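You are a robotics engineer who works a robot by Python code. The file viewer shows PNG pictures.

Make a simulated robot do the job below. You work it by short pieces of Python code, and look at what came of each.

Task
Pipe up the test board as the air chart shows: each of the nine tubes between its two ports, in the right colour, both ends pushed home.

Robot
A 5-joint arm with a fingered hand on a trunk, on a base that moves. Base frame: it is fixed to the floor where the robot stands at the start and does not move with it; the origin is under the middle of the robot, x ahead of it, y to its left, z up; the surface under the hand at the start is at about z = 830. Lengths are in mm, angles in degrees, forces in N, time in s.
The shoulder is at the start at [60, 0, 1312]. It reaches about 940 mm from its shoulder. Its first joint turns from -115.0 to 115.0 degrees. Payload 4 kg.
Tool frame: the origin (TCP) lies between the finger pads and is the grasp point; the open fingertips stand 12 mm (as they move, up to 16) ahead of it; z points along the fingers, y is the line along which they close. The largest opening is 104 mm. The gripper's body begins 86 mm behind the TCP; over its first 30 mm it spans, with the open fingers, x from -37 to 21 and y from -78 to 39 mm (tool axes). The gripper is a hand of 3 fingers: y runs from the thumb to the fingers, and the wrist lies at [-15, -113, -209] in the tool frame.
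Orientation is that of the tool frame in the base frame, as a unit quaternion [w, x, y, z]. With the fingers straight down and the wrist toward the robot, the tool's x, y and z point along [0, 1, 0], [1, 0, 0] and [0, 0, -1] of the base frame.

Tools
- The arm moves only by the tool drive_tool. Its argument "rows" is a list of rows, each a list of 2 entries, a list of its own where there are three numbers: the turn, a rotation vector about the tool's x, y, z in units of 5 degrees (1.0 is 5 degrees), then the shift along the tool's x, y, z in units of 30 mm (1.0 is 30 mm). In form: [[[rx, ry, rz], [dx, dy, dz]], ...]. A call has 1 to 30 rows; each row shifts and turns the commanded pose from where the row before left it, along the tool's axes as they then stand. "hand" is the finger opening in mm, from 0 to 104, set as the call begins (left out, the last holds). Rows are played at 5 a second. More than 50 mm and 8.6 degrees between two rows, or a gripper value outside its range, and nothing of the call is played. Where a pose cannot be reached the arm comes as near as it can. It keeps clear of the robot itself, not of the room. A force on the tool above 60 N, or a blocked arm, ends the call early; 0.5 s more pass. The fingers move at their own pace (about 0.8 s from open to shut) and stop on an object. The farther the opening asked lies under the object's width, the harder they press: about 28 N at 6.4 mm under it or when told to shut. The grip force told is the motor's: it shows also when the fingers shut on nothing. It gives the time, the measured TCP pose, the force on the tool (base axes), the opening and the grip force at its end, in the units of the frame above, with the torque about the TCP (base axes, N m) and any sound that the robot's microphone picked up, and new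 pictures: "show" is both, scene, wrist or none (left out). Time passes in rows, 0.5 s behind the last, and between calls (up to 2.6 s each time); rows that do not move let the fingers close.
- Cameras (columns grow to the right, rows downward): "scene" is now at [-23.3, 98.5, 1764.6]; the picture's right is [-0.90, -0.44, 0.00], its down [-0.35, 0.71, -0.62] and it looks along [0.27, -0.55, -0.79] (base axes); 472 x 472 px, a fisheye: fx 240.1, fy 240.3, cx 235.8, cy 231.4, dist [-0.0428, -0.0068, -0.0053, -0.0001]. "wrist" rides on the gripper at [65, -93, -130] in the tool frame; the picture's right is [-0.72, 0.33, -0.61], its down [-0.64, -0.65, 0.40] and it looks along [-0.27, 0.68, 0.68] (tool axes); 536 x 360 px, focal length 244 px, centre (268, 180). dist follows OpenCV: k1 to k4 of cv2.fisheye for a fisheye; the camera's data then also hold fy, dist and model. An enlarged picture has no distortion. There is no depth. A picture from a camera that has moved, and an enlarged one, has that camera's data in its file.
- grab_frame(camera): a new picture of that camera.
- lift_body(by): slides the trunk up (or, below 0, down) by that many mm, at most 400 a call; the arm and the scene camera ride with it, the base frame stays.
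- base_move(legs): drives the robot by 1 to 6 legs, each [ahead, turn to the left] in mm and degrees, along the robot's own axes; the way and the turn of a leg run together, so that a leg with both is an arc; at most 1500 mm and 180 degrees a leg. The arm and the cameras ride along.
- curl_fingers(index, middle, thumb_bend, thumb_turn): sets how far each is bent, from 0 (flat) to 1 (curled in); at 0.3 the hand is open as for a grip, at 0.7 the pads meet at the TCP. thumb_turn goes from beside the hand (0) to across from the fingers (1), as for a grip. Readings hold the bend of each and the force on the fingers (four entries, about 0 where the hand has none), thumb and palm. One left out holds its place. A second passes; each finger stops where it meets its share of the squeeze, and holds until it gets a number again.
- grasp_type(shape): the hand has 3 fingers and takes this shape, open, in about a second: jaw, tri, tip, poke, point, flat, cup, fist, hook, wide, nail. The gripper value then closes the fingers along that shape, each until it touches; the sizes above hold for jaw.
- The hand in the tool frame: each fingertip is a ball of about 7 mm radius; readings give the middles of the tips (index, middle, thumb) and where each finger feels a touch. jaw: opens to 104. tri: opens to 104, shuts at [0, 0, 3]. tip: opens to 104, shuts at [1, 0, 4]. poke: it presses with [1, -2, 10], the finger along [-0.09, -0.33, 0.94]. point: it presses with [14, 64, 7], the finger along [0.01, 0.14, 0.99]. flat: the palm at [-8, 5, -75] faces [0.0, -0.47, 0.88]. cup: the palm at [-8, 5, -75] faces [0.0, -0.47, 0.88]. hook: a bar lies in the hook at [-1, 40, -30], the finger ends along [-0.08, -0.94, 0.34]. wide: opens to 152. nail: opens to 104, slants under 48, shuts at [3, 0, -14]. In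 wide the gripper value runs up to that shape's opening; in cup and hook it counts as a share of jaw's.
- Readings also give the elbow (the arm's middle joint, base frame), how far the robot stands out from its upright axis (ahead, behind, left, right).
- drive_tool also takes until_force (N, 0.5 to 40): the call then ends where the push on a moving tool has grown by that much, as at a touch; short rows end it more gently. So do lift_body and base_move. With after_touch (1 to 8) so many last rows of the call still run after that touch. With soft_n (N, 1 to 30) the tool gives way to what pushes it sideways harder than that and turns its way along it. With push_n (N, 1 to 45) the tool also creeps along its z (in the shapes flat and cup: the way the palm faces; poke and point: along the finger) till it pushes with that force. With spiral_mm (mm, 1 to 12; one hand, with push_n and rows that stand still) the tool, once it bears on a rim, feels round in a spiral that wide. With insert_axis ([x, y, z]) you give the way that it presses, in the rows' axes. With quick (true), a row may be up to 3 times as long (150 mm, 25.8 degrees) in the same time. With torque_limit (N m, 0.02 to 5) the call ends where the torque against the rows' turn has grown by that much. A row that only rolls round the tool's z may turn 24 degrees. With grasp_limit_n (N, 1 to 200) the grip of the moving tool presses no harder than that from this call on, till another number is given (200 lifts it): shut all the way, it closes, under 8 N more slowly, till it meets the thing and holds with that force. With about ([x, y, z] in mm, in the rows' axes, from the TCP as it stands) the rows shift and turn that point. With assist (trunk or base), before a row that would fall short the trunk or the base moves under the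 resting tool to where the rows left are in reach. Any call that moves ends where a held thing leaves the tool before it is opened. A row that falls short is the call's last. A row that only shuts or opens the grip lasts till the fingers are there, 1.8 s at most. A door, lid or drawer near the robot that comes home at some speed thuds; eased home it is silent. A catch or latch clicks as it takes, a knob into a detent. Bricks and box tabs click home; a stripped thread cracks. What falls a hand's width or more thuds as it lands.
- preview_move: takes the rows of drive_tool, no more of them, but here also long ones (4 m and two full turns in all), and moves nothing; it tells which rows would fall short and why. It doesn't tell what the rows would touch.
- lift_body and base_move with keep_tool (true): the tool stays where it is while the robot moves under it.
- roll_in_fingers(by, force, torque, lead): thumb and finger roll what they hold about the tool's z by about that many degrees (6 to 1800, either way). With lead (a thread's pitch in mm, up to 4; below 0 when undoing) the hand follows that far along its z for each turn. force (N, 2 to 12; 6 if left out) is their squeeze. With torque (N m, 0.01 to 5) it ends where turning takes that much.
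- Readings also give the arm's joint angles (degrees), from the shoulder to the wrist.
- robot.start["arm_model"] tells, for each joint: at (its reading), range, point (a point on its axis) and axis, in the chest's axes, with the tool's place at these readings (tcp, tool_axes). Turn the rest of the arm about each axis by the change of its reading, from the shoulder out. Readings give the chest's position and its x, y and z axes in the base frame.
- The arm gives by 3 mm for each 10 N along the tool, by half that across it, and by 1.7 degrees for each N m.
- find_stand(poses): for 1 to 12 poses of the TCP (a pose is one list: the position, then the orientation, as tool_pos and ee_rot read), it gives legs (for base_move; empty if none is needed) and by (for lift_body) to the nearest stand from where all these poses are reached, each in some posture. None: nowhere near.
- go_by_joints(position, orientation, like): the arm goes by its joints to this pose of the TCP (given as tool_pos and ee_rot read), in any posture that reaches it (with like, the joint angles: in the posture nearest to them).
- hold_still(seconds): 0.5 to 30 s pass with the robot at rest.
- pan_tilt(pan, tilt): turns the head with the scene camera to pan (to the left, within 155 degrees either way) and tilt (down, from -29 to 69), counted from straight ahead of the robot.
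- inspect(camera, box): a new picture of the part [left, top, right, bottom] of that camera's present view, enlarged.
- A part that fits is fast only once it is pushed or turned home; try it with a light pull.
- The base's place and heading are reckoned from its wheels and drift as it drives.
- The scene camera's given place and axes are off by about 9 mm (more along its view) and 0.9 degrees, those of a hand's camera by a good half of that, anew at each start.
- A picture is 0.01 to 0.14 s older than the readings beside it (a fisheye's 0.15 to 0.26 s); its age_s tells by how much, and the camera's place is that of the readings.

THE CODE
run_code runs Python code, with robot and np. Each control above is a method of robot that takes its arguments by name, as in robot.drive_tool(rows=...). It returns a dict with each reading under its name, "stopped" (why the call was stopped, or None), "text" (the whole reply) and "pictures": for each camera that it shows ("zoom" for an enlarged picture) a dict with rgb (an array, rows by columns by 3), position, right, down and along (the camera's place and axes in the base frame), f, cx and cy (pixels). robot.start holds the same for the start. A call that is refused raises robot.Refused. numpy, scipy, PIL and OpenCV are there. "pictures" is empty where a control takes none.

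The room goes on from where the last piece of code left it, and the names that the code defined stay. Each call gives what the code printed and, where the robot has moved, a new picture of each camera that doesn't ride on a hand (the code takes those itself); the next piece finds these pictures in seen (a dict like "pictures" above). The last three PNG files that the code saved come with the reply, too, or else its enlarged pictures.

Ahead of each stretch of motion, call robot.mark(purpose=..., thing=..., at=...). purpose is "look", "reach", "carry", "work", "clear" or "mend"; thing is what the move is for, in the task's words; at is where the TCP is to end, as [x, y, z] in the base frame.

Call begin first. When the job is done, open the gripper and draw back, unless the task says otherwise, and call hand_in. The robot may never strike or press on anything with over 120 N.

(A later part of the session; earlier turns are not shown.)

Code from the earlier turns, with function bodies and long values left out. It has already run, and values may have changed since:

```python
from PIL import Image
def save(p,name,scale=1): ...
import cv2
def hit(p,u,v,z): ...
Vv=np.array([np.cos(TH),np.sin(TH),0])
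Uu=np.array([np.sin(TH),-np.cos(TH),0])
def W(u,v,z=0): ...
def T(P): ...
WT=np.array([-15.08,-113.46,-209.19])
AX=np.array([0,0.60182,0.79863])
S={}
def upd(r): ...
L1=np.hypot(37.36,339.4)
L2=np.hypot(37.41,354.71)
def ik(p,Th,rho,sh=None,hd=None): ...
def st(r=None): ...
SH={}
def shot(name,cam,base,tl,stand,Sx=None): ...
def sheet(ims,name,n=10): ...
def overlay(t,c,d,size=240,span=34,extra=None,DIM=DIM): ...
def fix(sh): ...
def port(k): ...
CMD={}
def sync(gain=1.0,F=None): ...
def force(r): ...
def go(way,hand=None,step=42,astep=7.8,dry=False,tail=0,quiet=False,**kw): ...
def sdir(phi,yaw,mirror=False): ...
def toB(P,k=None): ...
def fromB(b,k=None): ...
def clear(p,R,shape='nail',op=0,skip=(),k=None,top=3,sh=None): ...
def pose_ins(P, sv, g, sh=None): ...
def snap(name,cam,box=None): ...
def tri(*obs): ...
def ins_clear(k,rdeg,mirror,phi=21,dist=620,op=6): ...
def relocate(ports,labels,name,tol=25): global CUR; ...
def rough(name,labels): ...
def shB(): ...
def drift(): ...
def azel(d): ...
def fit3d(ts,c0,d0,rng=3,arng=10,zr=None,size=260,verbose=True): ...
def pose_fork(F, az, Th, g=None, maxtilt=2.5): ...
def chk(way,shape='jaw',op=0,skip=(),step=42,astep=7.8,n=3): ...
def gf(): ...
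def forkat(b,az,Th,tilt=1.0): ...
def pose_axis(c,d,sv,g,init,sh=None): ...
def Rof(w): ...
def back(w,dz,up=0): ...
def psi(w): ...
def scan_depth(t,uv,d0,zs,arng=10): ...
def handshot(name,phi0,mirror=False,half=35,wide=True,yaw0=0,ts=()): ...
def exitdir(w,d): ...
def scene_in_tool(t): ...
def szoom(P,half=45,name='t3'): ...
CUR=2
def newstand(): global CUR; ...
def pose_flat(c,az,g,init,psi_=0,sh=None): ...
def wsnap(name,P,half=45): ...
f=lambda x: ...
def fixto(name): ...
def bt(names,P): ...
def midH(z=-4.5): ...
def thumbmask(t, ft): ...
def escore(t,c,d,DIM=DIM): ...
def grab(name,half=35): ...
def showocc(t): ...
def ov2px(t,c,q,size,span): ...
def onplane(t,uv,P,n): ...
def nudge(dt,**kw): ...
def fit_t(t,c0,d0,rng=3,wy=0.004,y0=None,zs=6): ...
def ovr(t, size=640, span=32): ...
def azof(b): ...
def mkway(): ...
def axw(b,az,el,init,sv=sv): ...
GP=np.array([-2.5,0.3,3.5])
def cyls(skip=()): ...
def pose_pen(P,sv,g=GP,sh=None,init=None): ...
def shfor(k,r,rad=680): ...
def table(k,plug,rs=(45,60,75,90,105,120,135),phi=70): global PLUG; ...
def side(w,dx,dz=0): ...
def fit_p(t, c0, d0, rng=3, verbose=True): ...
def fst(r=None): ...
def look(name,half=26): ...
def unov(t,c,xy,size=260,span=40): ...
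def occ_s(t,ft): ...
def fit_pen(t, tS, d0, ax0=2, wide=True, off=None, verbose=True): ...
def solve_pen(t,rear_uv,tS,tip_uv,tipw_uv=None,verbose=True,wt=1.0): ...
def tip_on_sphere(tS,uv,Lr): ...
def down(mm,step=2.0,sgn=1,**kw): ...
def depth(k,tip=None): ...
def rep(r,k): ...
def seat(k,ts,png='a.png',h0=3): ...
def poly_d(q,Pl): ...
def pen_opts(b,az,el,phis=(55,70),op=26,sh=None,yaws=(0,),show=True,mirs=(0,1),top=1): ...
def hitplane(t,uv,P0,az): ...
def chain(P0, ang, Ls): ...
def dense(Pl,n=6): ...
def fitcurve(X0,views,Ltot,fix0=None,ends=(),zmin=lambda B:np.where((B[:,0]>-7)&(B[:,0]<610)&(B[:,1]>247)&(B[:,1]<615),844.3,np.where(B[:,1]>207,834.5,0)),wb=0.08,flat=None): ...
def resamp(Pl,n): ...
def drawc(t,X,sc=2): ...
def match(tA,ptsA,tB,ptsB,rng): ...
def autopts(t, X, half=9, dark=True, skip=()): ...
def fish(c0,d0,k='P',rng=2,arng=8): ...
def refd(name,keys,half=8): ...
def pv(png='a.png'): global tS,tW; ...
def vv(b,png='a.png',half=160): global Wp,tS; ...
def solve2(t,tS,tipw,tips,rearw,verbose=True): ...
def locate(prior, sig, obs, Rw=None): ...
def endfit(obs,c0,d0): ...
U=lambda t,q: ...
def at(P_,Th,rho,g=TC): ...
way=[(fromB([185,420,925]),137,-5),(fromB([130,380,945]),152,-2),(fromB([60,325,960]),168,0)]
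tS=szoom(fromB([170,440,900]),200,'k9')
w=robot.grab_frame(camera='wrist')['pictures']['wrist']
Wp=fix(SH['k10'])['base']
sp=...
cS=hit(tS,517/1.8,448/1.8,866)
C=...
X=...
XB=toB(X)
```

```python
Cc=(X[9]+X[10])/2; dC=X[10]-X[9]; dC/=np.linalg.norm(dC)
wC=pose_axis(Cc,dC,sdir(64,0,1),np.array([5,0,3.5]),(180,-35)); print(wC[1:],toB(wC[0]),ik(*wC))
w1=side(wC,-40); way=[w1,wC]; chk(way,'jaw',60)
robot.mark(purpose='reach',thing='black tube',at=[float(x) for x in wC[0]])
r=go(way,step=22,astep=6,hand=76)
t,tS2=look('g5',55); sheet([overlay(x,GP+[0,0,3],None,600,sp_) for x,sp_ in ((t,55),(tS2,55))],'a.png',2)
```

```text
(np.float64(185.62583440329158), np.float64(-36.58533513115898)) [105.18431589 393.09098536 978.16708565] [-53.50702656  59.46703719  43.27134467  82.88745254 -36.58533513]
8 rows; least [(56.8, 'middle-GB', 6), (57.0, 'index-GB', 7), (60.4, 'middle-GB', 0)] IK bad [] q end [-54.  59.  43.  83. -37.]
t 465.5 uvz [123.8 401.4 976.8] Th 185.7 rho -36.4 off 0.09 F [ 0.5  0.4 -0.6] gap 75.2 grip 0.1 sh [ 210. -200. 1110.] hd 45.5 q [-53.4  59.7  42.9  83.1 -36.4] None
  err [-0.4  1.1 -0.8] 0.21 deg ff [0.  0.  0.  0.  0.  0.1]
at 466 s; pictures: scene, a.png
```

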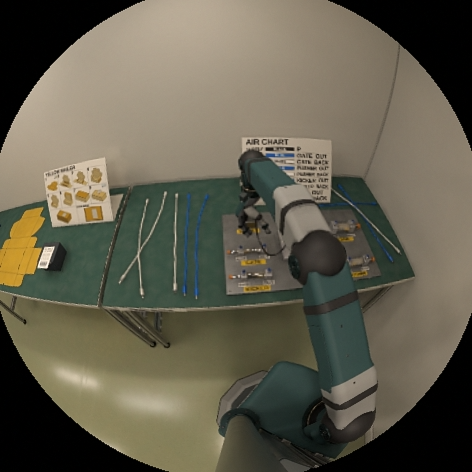

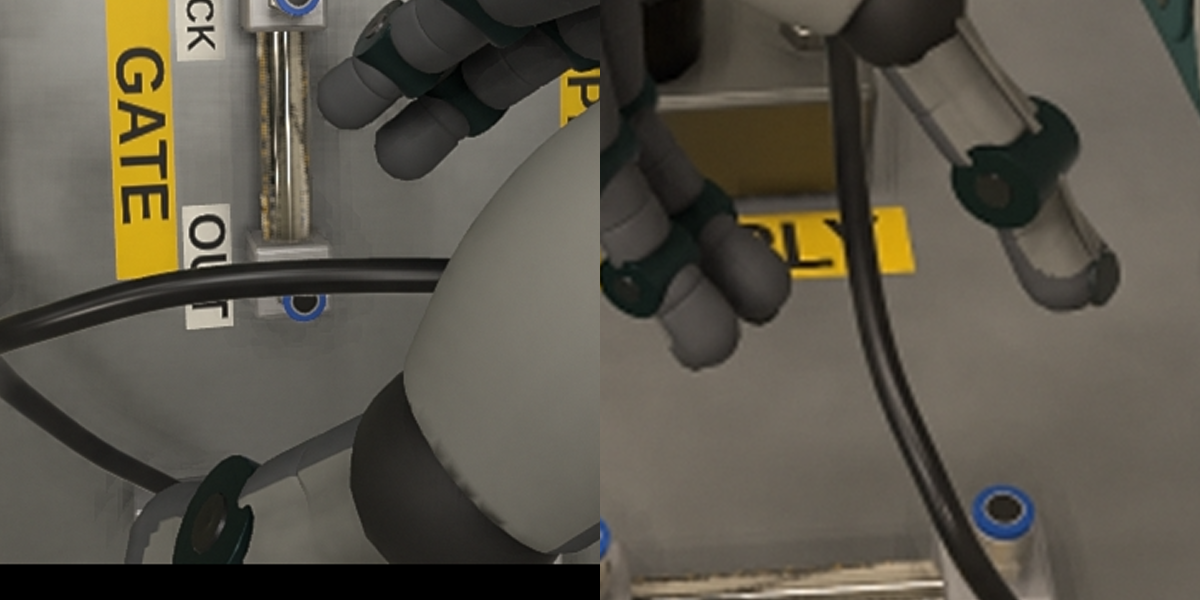

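```python
g0=GP+[0,0,3]
A=[unov(t,g0,q,600,55) for q in [(20,331),(100,303),(180,286),(260,277),(340,274),(420,276)]]
B_=[unov(tS2,g0,q,600,55) for q in [(242,40),(248,150),(258,240),(272,330),(300,420),(345,510),(395,595)]]
Q=match(t,A,tS2,B_,(120,260))
```

```text
[ 31.7 -23.8  30. ] 0.0
[ 26.  -18.   16.5] 0.0
[ 9.7  2.9 32.6] 0.0
[ 9.3 -5.6 -0. ] 0.0
[ 0.2 -0.9 -8.5] 0.0
[ -8.5   1.9 -18.2] 0.1
at 466 s; pictures: none, as the robot has not moved
```

```python
r=upd(robot.curl_fingers(index=0.61,middle=0.73,thumb_bend=0.715)); fst(r)
robot.mark(purpose='reach',thing='black tube free end',at=[float(x) for x in fromB([95,150,940])])
way=[(fromB([100,360,960]),197,-28),(fromB([98,320,945]),208,-20)]; chk(way,'jaw',6)
r=go(way,step=16,astep=5); print(T(force(r)).round(1))
vv([110,320,930],half=170)
```

```text
t 466.8 bend [0.61, 0.73, 0.71, 1.0] tips [[6.5, 18.9, 4.6], [-9.8, 1.3, -1.2], [5.5, -6.9, 3.5]] ff [0.0, 0.0, 0.0, 0.1] gap 10.2 grip 0.0 ('', None)
5 rows; least [(46.5, 'index-KB', 4), (52.7, 'index-KB', 3), (60.8, 'middle-GB', 2)] IK bad [] q end [-55.  68.  39. 101. -20.]
t 468.7 uvz [114.3 327.7 945. ] Th 208.0 rho -20.2 off 0.07 F [ 0.1 -0.1  0.2] gap 10.1 grip 0.2 sh [ 210. -200. 1110.] hd 45.5 q [-54.4  67.9  39.  101.  -20.3] None
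  err [-0.2  0.4  0.5] 0.27 deg ff [0.  0.1 0.1 0.  0.1 0.1] 
[0.  0.1 0.2]
at 469 s; pictures: scene, a.png
```

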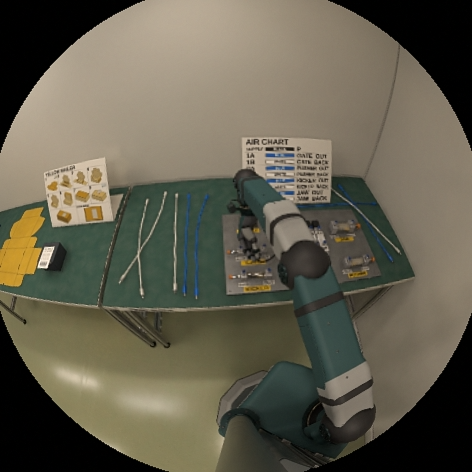

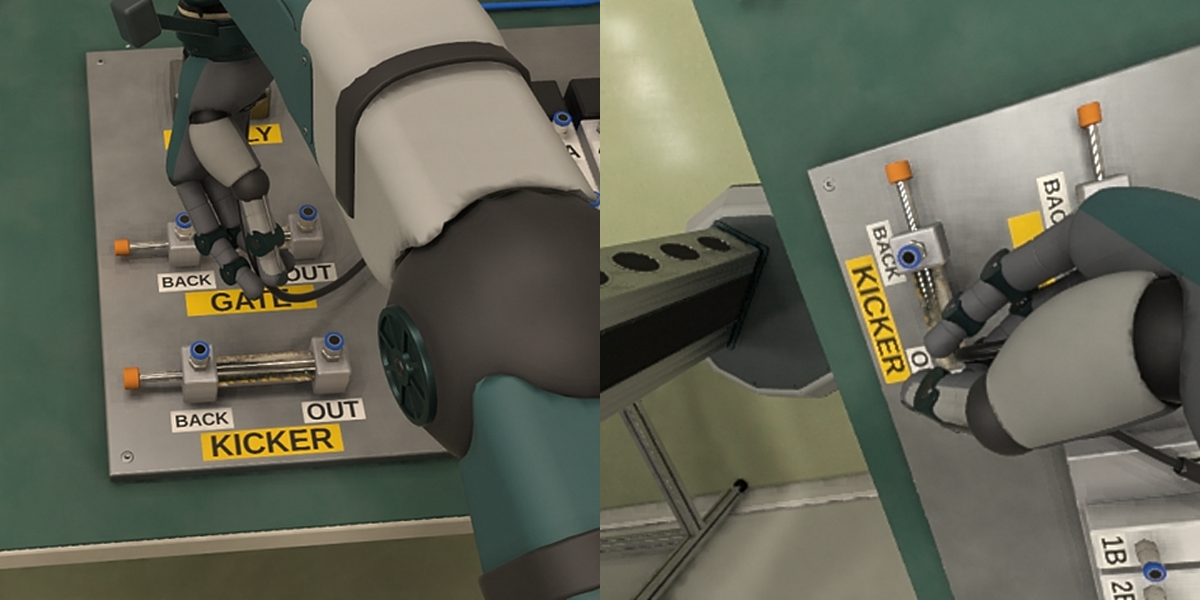

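```python
way=[(fromB([97,265,942]),215,-15),(fromB([95,205,940]),218,-13)]; chk(way,'jaw',6)
r=go(way,step=12,astep=4,until_force=3.5); print(T(force(r)).round(1)); fst(r)
vv([100,220,930],half=150)
```

```text
4 rows; least [(32.5, 'index-KB', 1), (39.1, 'middle-KB', 2), (40.5, 'palm-KB', 3)] IK bad [] q end [-57.  53.  74.  91. -13.]
t 470.7 uvz [113.1 300.4 943.7] Th 212.0 rho -16.8 off -0.01 F [ 2.2 -1.5  1.2] gap 10.1 grip 0.0 sh [ 210. -199. 1110.] hd 45.5 q [-54.9  64.4  47.8  99.8 -16.9] stopped in row 4: the force on the tool changed by as much as was asked; the commanded pose now lies on the row's line, as far along as the tool got
  err [ 4.4 87.9  3.9] 6.41 deg ff [0.  0.  0.  0.  0.  0.1] 
[0.5 2.6 1.2]
t 470.7 bend [0.61, 0.73, 0.72, 1.0] tips [[6.5, 18.9, 4.6], [-11.5, 1.1, -1.8], [5.5, -6.9, 3.5]] ff [0.0, 0.0, 0.0, 0.1] gap 10.1 grip 0.0 ('', "stopped in row 4: the force on the tool changed by as much as was asked; the commanded pose now lies on the row's line, as far along as the tool got")
at 472 s; pictures: scene, a.png
```

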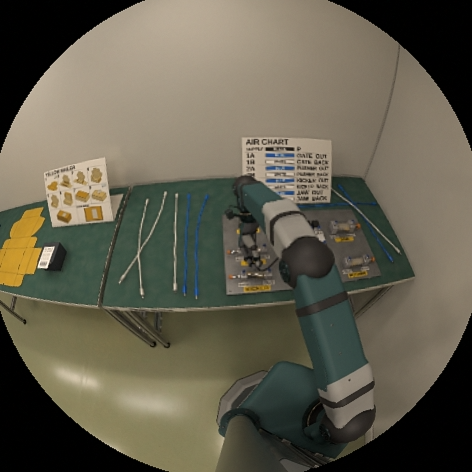

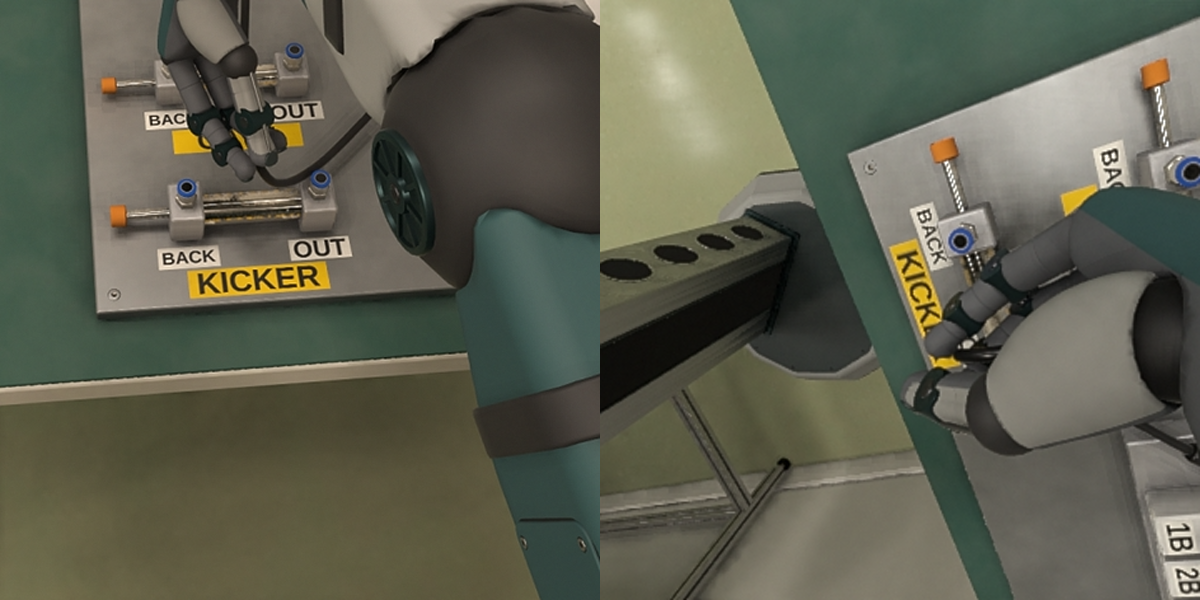

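```python
sync(1,np.array(force(r)))
way=[(fromB([85,318,985]),204,-14),(fromB([60,338,1035]),194,-8)]; chk(way,'jaw',6)
r=go(way,step=16,astep=4); r=upd(robot.hold_still(seconds=0.8)); print(T(force(r)).round(1)); fst(r)
vv([120,330,950],half=190)
```

```text
4 rows; least [(54.4, 'index-KB', 0), (83.4, 'index-KB', 1), (115.1, 'index-KB', 2)] IK bad [] q end [-57.  54.  45.  94.  -8.]
t 477.0 uvz [  78.   346.7 1034.5] Th 194.5 rho -8.0 off 0.03 F [-0.2  0.  -0.1] gap 10.3 grip 0.0 sh [ 210. -200. 1110.] hd 45.5 q [-56.9  54.8  44.5  95.   -8.1] None
  err [1.  0.6 0.2] 0.43 deg ff [0.1 0.  0.  0.  0.  0. ] 
[0.  0.3 0.1]
t 478.0 bend [0.61, 0.73, 0.72, 1.0] tips [[5.4, 18.7, 4.0], [-11.5, 1.1, -0.5], [5.5, -6.9, 3.5]] ff [0.0, 0.0, 0.0, 0.1] gap 10.3 grip 0.0 ('', None)
at 478 s; pictures: scene, a.png
```

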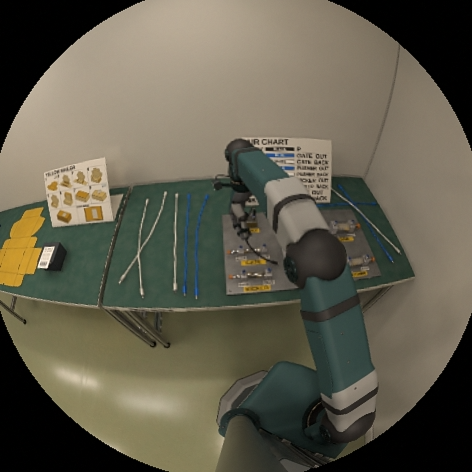

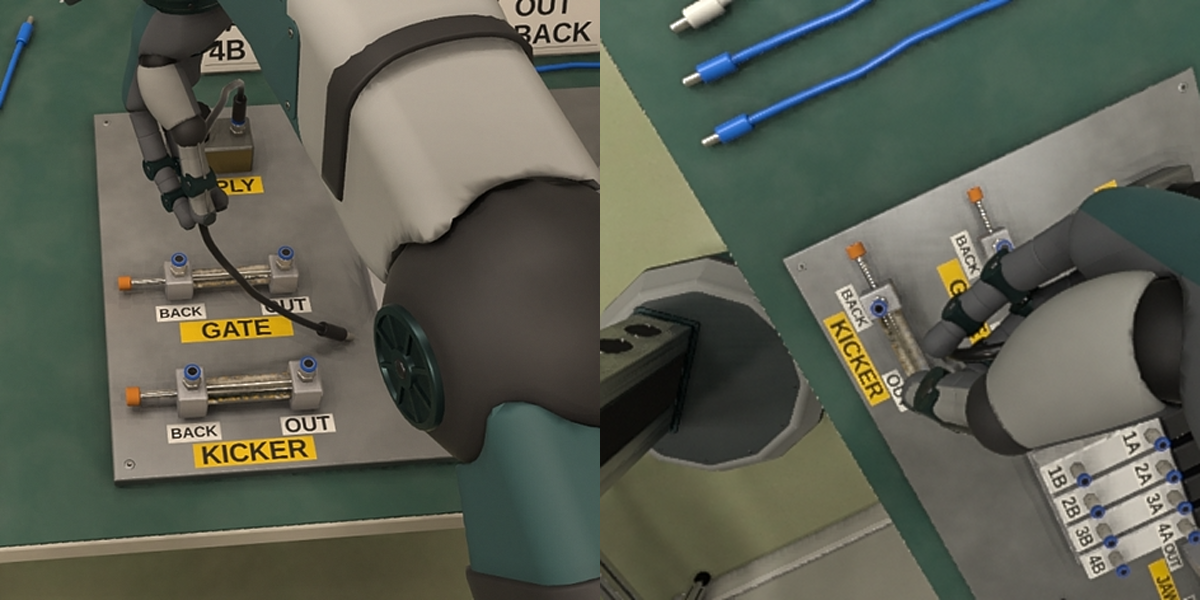

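```python
way=[(fromB([62,318,1012]),204,-6),(fromB([60,296,978]),213,-4)]; chk(way,'jaw',6)
r=go(way,step=16,astep=4,quiet=True); print(T(force(r)).round(1))
way=[(fromB([58,255,950]),218,-3),(fromB([58,205,940]),219,-2)]; chk(way,'jaw',6)
r=go(way,step=10,astep=4,until_force=4); print(T(force(r)).round(1)); fst(r)
vv([90,240,920],half=170)
```

```text
4 rows; least [(68.9, 'middle-KB', 3), (82.5, 'middle-KB', 2), (105.4, 'index-KB', 1)] IK bad [] q end [-58.  67.  38. 108.  -4.]
[ 1.3  5.2 -1.4]
4 rows; least [(34.5, 'middle-KB', 2), (35.1, 'middle-KB', 1), (38.3, 'palm-KB', 3)] IK bad [] q end [-61.  55.  71.  93.  -2.]
t 481.0 uvz [ 75.9 300.9 969.5] Th 214.6 rho -3.6 off -0.01 F [ 5.7 -4.5 -0.8] gap 10.1 grip 0.1 sh [ 210. -198. 1111.] hd 45.5 q [-58.1  67.4  38.8 108.4  -3.6] stopped in row 3: the force on the tool changed by as much as was asked; the commanded pose now lies on the row's line, as far along as the tool got
  err [ 3.7 87.3 29.7] 4.80 deg ff [0.1 0.  0.  0.  0.  0. ] 
[ 1.8  7.  -0.8]
t 481.0 bend [0.61, 0.73, 0.72, 1.0] tips [[6.0, 17.5, 3.8], [-10.3, 2.0, -0.9], [5.5, -6.9, 3.5]] ff [0.1, 0.0, 0.0, 0.0] gap 10.1 grip 0.1 ('', "stopped in row 3: the force on the tool changed by as much as was asked; the commanded pose now lies on the row's line, as far along as the tool got")
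at 481 s; pictures: scene, a.png
```

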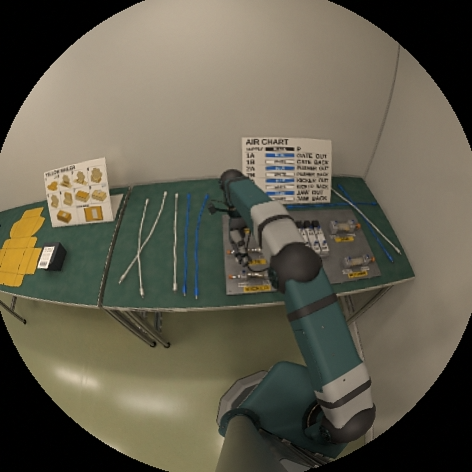

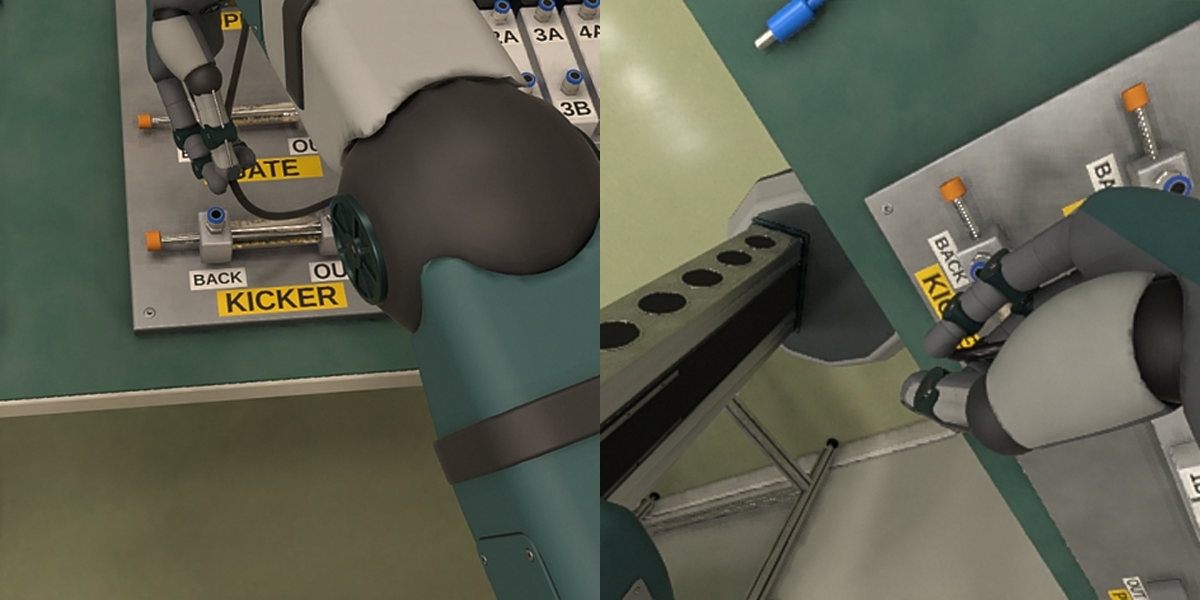

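```python
import inspect as _i
import dis
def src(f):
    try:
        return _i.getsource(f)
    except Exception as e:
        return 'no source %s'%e
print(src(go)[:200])
print(S.keys())
print(CMD)
r=robot.grab_frame(camera='scene'); save(r['pictures']['scene'],'s.png',2)
r2=robot.grab_frame(camera='wrist'); save(r2['pictures']['wrist'],'w.png',2)
print(r['text'][:1500])
```

```text
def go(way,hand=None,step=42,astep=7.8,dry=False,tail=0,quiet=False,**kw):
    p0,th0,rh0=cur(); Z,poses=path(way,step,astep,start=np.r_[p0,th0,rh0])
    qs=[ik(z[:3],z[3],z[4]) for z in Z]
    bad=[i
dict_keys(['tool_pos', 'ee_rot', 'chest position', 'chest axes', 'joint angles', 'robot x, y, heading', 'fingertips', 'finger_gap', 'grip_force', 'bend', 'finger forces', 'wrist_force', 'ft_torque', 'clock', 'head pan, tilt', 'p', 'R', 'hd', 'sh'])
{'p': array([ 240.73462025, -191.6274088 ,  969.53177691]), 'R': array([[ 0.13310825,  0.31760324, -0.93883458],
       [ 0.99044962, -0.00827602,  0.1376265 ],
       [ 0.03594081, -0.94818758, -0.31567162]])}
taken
at 481 s; pictures: s.png, w.png
```

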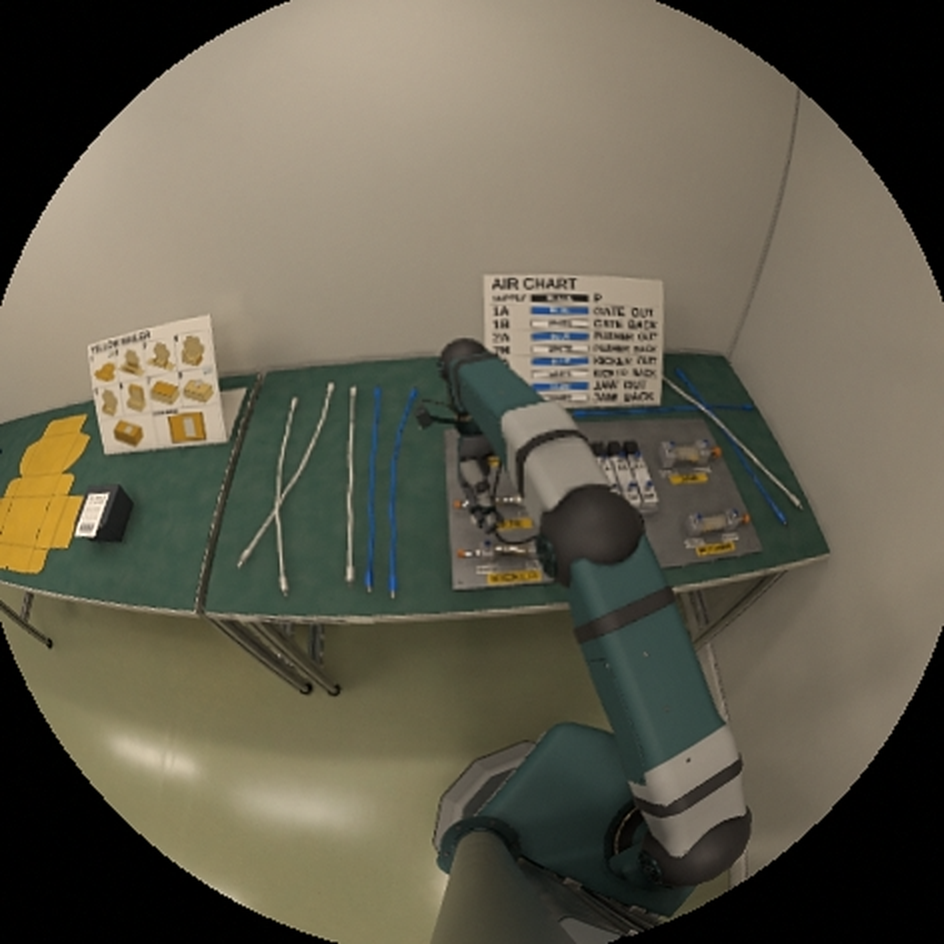

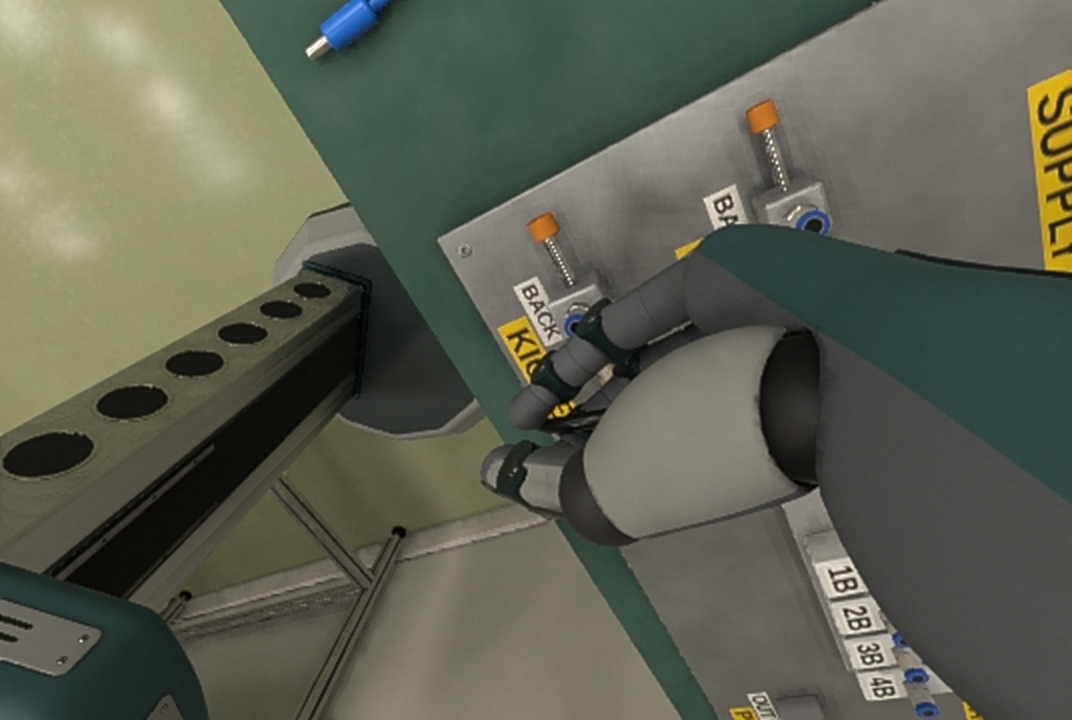

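```python
tS=szoom(S['p']+W(40,40,-30),130,'k9'); tW=wsnap('k10',S['p'],60)
sheet([cv2.resize(np.asarray(tS['rgb']),(700,700),interpolation=cv2.INTER_CUBIC),cv2.resize(np.asarray(tW['rgb']),(700,700),interpolation=cv2.INTER_CUBIC)],'a.png',2)
fst(); st()
print(toB(S['p']), [np.round(azel(S['R'][:,i])) for i in range(3)])
```

```text
t 481.0 bend [0.61, 0.73, 0.72, 1.0] tips [[6.0, 17.5, 3.8], [-10.3, 2.0, -0.9], [5.5, -6.9, 3.5]] ff [0.1, 0.0, 0.0, 0.0] gap 10.1 grip 0.1 
t 481.0 uvz [ 75.9 300.9 969.5] Th 214.6 rho -3.6 off -0.01 F [ 5.7 -4.5 -0.8] gap 10.1 grip 0.1 sh [ 210. -198. 1111.] hd 45.5 q [-58.1  67.4  38.8 108.4  -3.6] 
[ 59.52036834 293.1274645  969.5       ] [array([-163.,    2.]), array([113., -71.]), array([-74., -18.])]
at 481 s; pictures: a.png
```

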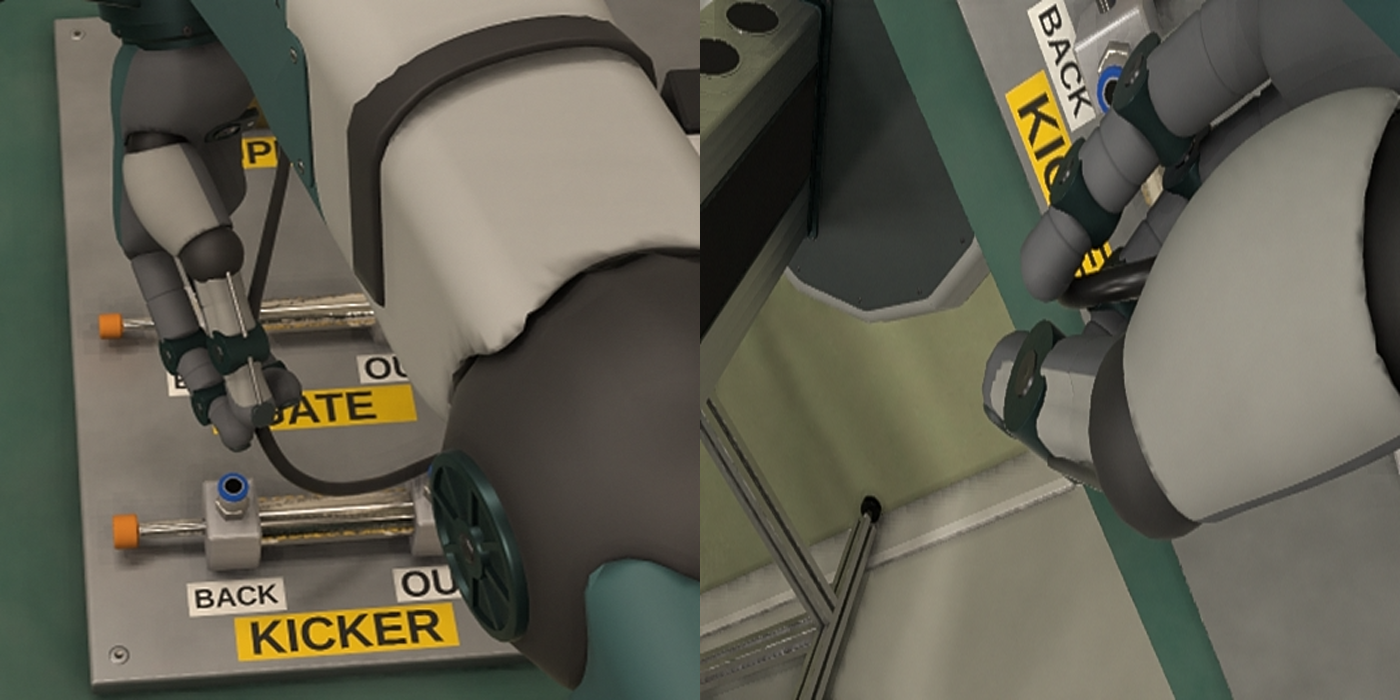

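```python
sync(1,S['wrist_force'])
way=[(fromB([66,325,990]),214.6,-3.6),(fromB([75,375,1070]),210,-3.6)]
chk(way,'jaw',0)
robot.mark(purpose='mend',thing='black tube',at=[float(x) for x in way[-1][0]])
r=go(way,step=20,astep=4)
print(T(force(r)).round(1))
tS=szoom(S['p']+W(10,-30,-50),170,'k9'); tW=wsnap('k10',S['p'],110)
sheet([cv2.resize(np.asarray(tS['rgb']),(700,700),interpolation=cv2.INTER_CUBIC),cv2.resize(np.asarray(tW['rgb']),(700,700),interpolation=cv2.INTER_CUBIC)],'a.png',2)
```

```text
5 rows; least [(70.6, 'index-KB', 0), (89.6, 'middle-GB', 1), (99.5, 'palm-SUPPLYt', 2)] IK bad [0, 1, 2, 3, 4] q end None
IK bad at [1, 2, 3, 4, 5, 6, 7] [None, None, None]
Traceback (most recent call last):
  File "code206", line 5, in <module>
    r=go(way,step=20,astep=4)
  File "code28", line 21, in go
    assert not bad
           ^^^^^^^
AssertionError
at 481 s; pictures: none, as the robot has not moved
```

```python
print(L1,L2,WT,AX)
for dz in (0,60,120,200):
    for b in ([66,325,990],[70,345,1040],[75,375,1070]):
        print(dz,b,[ (Th,None if ik(fromB(b),Th,-3.6,sh=S['sh']+[0,0,dz]) is None else ik(fromB(b),Th,-3.6,sh=S['sh']+[0,0,dz])[1:4].round().tolist()) for Th in (195,205,215)])
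```

```text
341.4500396836995 356.67729420303726 [ -15.08 -113.46 -209.19] [0.      0.60182 0.79863]
0 [66, 325, 990] [(195, [53.0, 56.0, 86.0]), (205, [65.0, 37.0, 103.0]), (215, None)]
0 [70, 345, 1040] [(195, [56.0, 41.0, 97.0]), (205, None), (215, None)]
0 [75, 375, 1070] [(195, None), (205, None), (215, None)]
60 [66, 325, 990] [(195, [57.0, 58.0, 80.0]), (205, [68.0, 40.0, 97.0]), (215, None)]
60 [70, 345, 1040] [(195, [58.0, 47.0, 89.0]), (205, None), (215, None)]
60 [75, 375, 1070] [(195, [72.0, 16.0, 107.0]), (205, None), (215, None)]
120 [66, 325, 990] [(195, [62.0, 59.0, 74.0]), (205, [74.0, 39.0, 92.0]), (215, None)]
120 [70, 345, 1040] [(195, [62.0, 50.0, 83.0]), (205, [79.0, 21.0, 105.0]), (215, None)]
120 [75, 375, 1070] [(195, [70.0, 30.0, 95.0]), (205, None), (215, None)]
200 [66, 325, 990] [(195, [71.0, 55.0, 69.0]), (205, [84.0, 31.0, 90.0]), (215, None)]
200 [70, 345, 1040] [(195, [69.0, 49.0, 76.0]), (205, None), (215, None)]
200 [75, 375, 1070] [(195, [76.0, 32.0, 88.0]), (205, None), (215, None)]
at 481 s; pictures: none, as the robot has not moved
```

```python
way=[(fromB([66,315,985]),207,-3.6),(fromB([78,352,1070]),188,-3.6)]
chk(way,'jaw',0)
robot.mark(purpose='mend',thing='black tube',at=[float(x) for x in way[-1][0]])
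r=go(way,step=20,astep=4)
print(T(force(r)).round(1))
def both(P=None,hs=170,hw=110,sz=700):
    global tS,tW
    P=S['p'] if P is None else P
    tS=szoom(P,hs,'k9'); tW=wsnap('k10',S['p'],hw)
    sheet([cv2.resize(np.asarray(tS['rgb']),(sz,sz),interpolation=cv2.INTER_CUBIC),cv2.resize(np.asarray(tW['rgb']),(sz,sz),interpolation=cv2.INTER_CUBIC)],'a.png',2)
both(S['p']+W(10,-30,-50))
```

```text
5 rows; least [(69.1, 'index-KB', 0), (87.2, 'index-KB', 1), (116.1, 'index-KB', 2)] IK bad [] q end [-55.  49.  48.  91.  -4.]
t 483.3 uvz [  96.4  359.3 1071.5] Th 188.3 rho -4.0 off -0.04 F [ 3.1 -1.9 -3.2] gap 10.5 grip 0.0 sh [ 210. -198. 1111.] hd 45.5 q [-54.7  49.3  47.2  91.8  -4. ] None
  err [ 0.1 -0.2  2. ] 0.54 deg ff [0.  0.1 0.1 0.1 0.1 0.1] 
[ 0.5  3.6 -3.2]
at 483 s; pictures: scene, a.png
```

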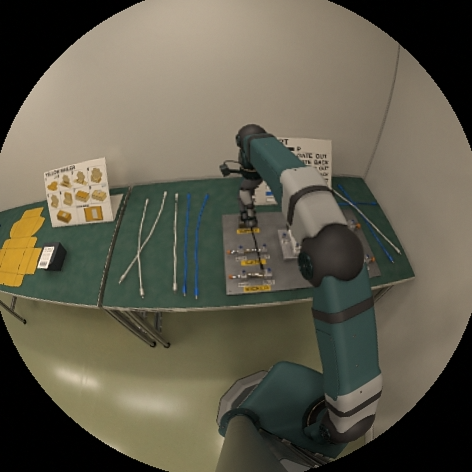

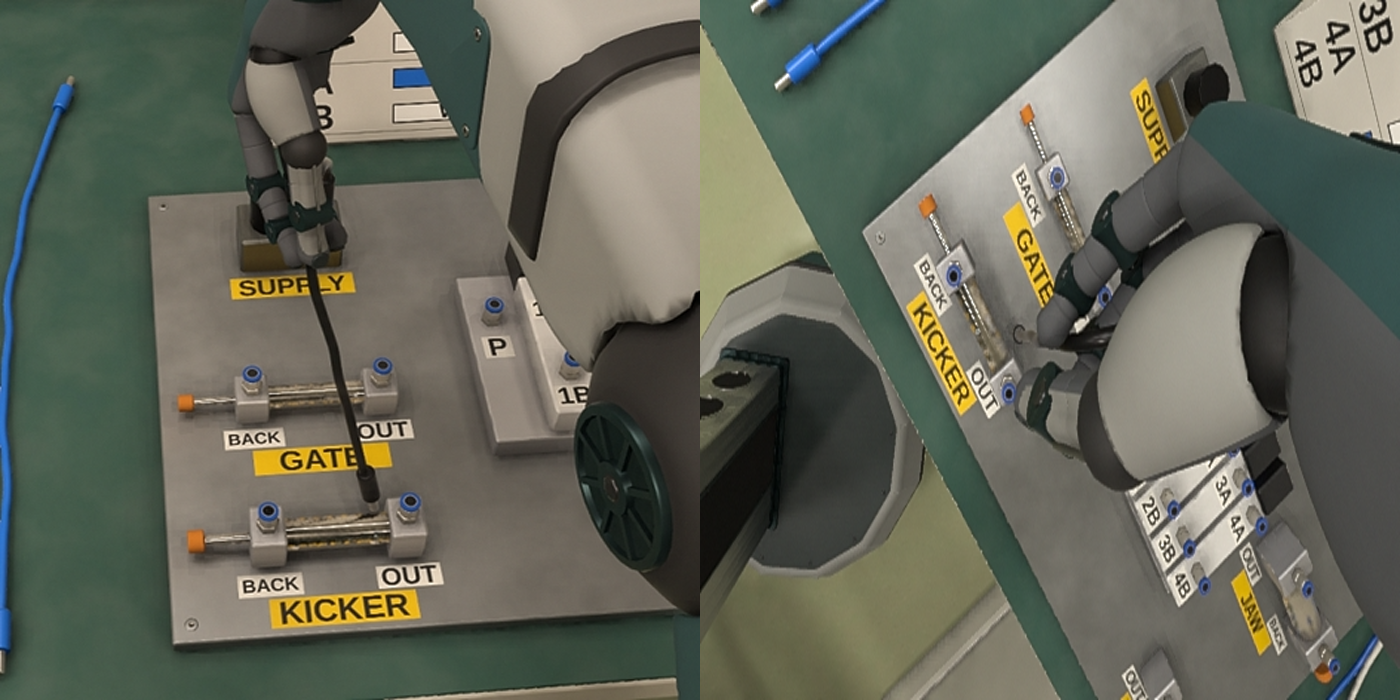

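```python
robot.mark(purpose='mend',thing='black tube',at=[float(x) for x in S['p']])
r=upd(robot.curl_fingers(index=0.42)); fst(r); print(T(force(r)).round(1))
sync(1)
both(S['p']+W(10,-30,-50),hw=70)
```

```text
t 484.2 bend [0.42, 0.73, 0.71, 1.0] tips [[5.9, 42.8, 3.3], [-10.6, 1.6, -0.4], [5.5, -6.9, 3.5]] ff [0.1, 0.0, 0.0, 0.0] gap 34.6 grip 0.1 ('', None)
[-0.1  1.7 -1.3]
at 484 s; pictures: scene, a.png
```

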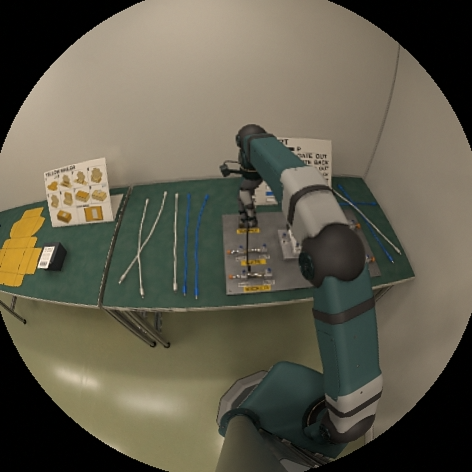

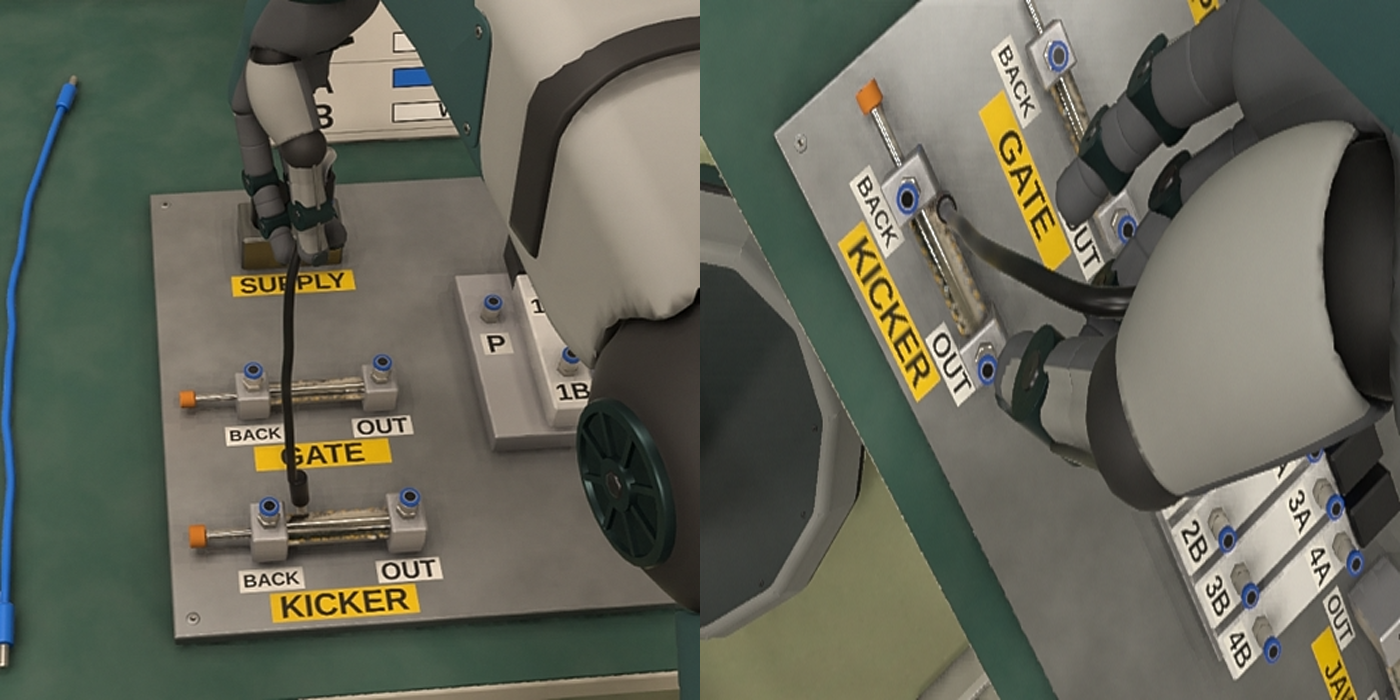

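```python
way=[(fromB([70,305,1045]),198,-3),(fromB([63,255,1000]),208,-2.5),(fromB([59,205,950]),216,-2)]
chk(way,'jaw',30)
robot.mark(purpose='reach',thing='black tube, free end',at=[float(x) for x in way[-1][0]])
r=go(way,step=6,astep=2,until_force=3)
print(T(force(r)).round(1),toB(S['p']).round(1))
both(S['p']+W(10,-10,-20),hs=120,hw=70)
```

```text
6 rows; least [(46.6, 'middle-KB', 5), (51.0, 'middle-KB', 4), (74.9, 'middle-KB', 3)] IK bad [] q end [-61.  51.  74.  91.  -2.]
t 490.7 uvz [ 80.4 260.7 993.8] Th 208.9 rho -2.7 off -0.11 F [ 2.1 -1.9 -0.3] gap 35.0 grip 0.1 sh [ 210. -198. 1110.] hd 45.5 q [-58.7  50.4  64.1  94.3  -2.5] stopped in row 7: the force on the tool changed by as much as was asked; the commanded pose now lies on the row's line, as far along as the tool got
  err [ 6.4 48.7 44.7] 7.37 deg ff [0.  0.  0.1 0.1 0.  0. ] 
[ 0.9  2.7 -0.3] [ 65.2 253.1 993.8]
at 491 s; pictures: scene, a.png
```

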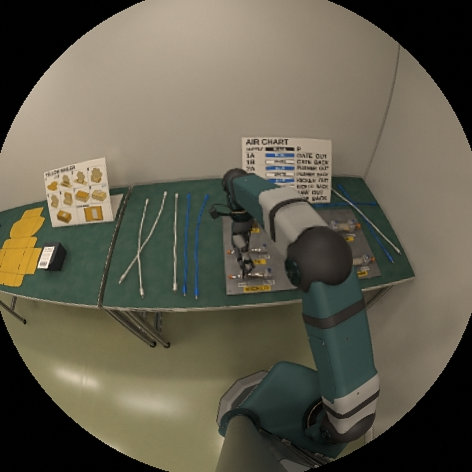

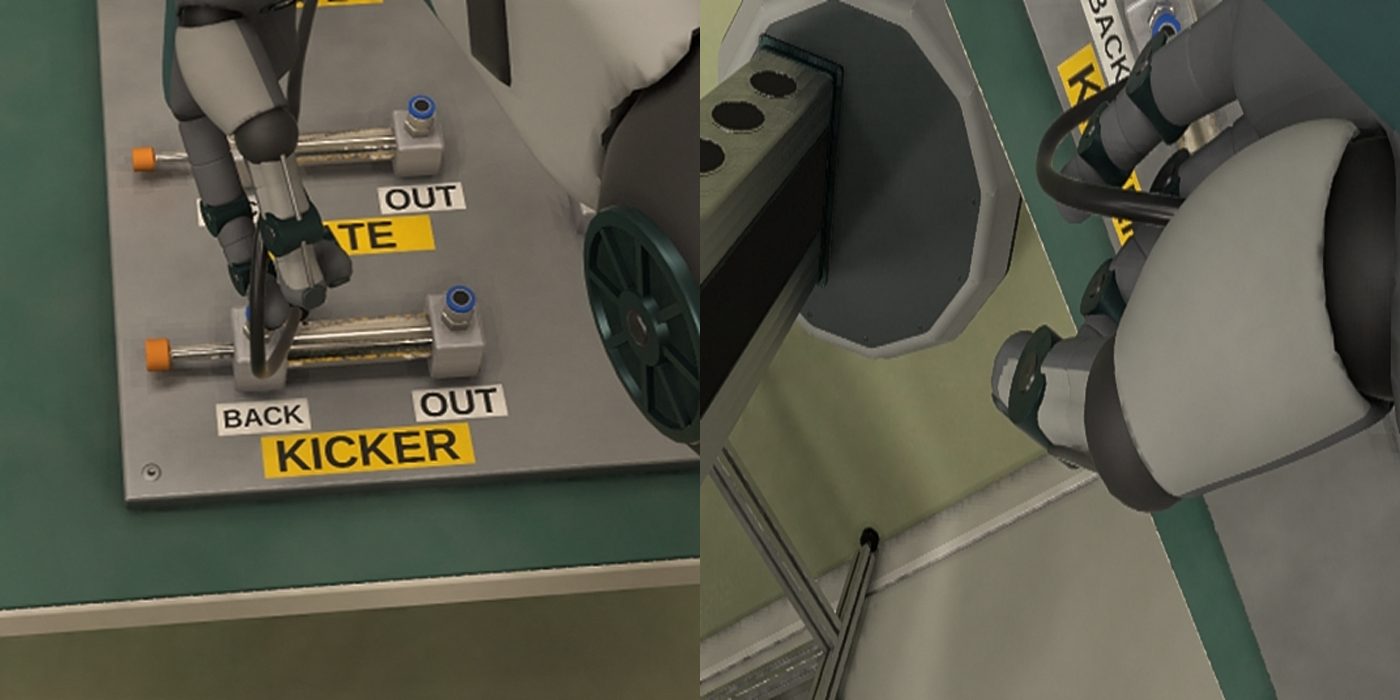

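```python
way=[(fromB([65,268,1050]),205,-2.5)]
chk(way,'jaw',30)
robot.mark(purpose='mend',thing='black tube, free end',at=[float(x) for x in way[-1][0]])
r=go(way,step=8,astep=2,until_force=4)
print(T(force(r)).round(1),toB(S['p']).round(1))
both(S['p']+W(10,-10,-40),hs=130,hw=90)
```

```text
2 rows; least [(105.6, 'middle-KB', 0), (132.7, 'middle-KB', 1)] IK bad [] q end [-58.  47.  60.  98.  -2.]
t 493.6 uvz [  79.8  276.3 1050. ] Th 205.6 rho -2.7 off -0.02 F [ 1.3 -0.7  0. ] gap 35.1 grip 0.1 sh [ 210. -198. 1110.] hd 45.5 q [-58.1  47.6  58.6  99.4  -2.7] None
  err [-0.9  1.1  0.9] 0.67 deg ff [0.1 0.  0.1 0.  0.  0.1] 
[0.1 1.5 0. ] [  64.1  268.7 1050. ]
at 495 s; pictures: scene, a.png
```

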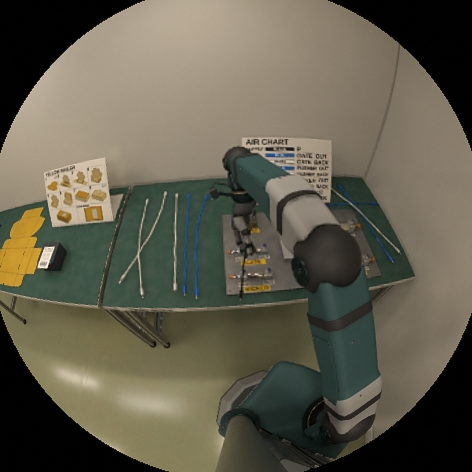

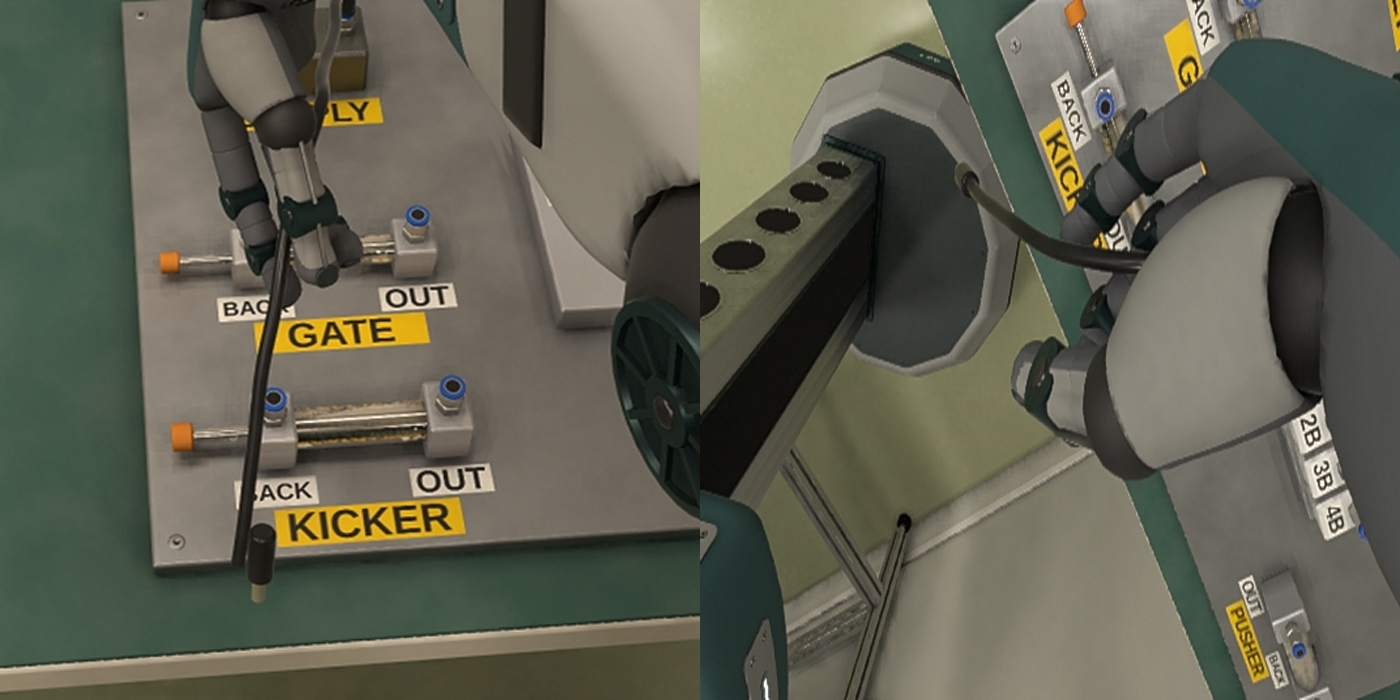

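```python
way=[(fromB([61,225,1010]),211,-2.5),(fromB([58,178,948]),217,-2)]
chk(way,'jaw',30)
robot.mark(purpose='reach',thing='black tube, free end',at=[float(x) for x in way[-1][0]])
r=go(way,step=8,astep=2,until_force=4)
print(T(force(r)).round(1),toB(S['p']).round(1))
both(S['p']+W(0,-10,-20),hs=90,hw=70)
```

```text
5 rows; least [(59.8, 'palm-KB', 4), (67.8, 'middle-KB', 3), (79.7, 'middle-KB', 2)] IK bad [] q end [-62.  48.  80.  88.  -2.]
t 501.6 uvz [ 69.7 187.1 949.2] Th 217.2 rho -1.9 off -0.04 F [ 0.8 -0.3 -0.6] gap 35.1 grip 0.1 sh [ 210. -198. 1110.] hd 45.5 q [-62.4  48.5  80.   88.6  -1.9] None
  err [-1.4  1.   1.3] 0.18 deg ff [0.1 0.1 0.1 0.  0.  0.1] 
[-0.1  0.9 -0.6] [ 56.4 179.3 949.2]
at 502 s; pictures: scene, a.png
```

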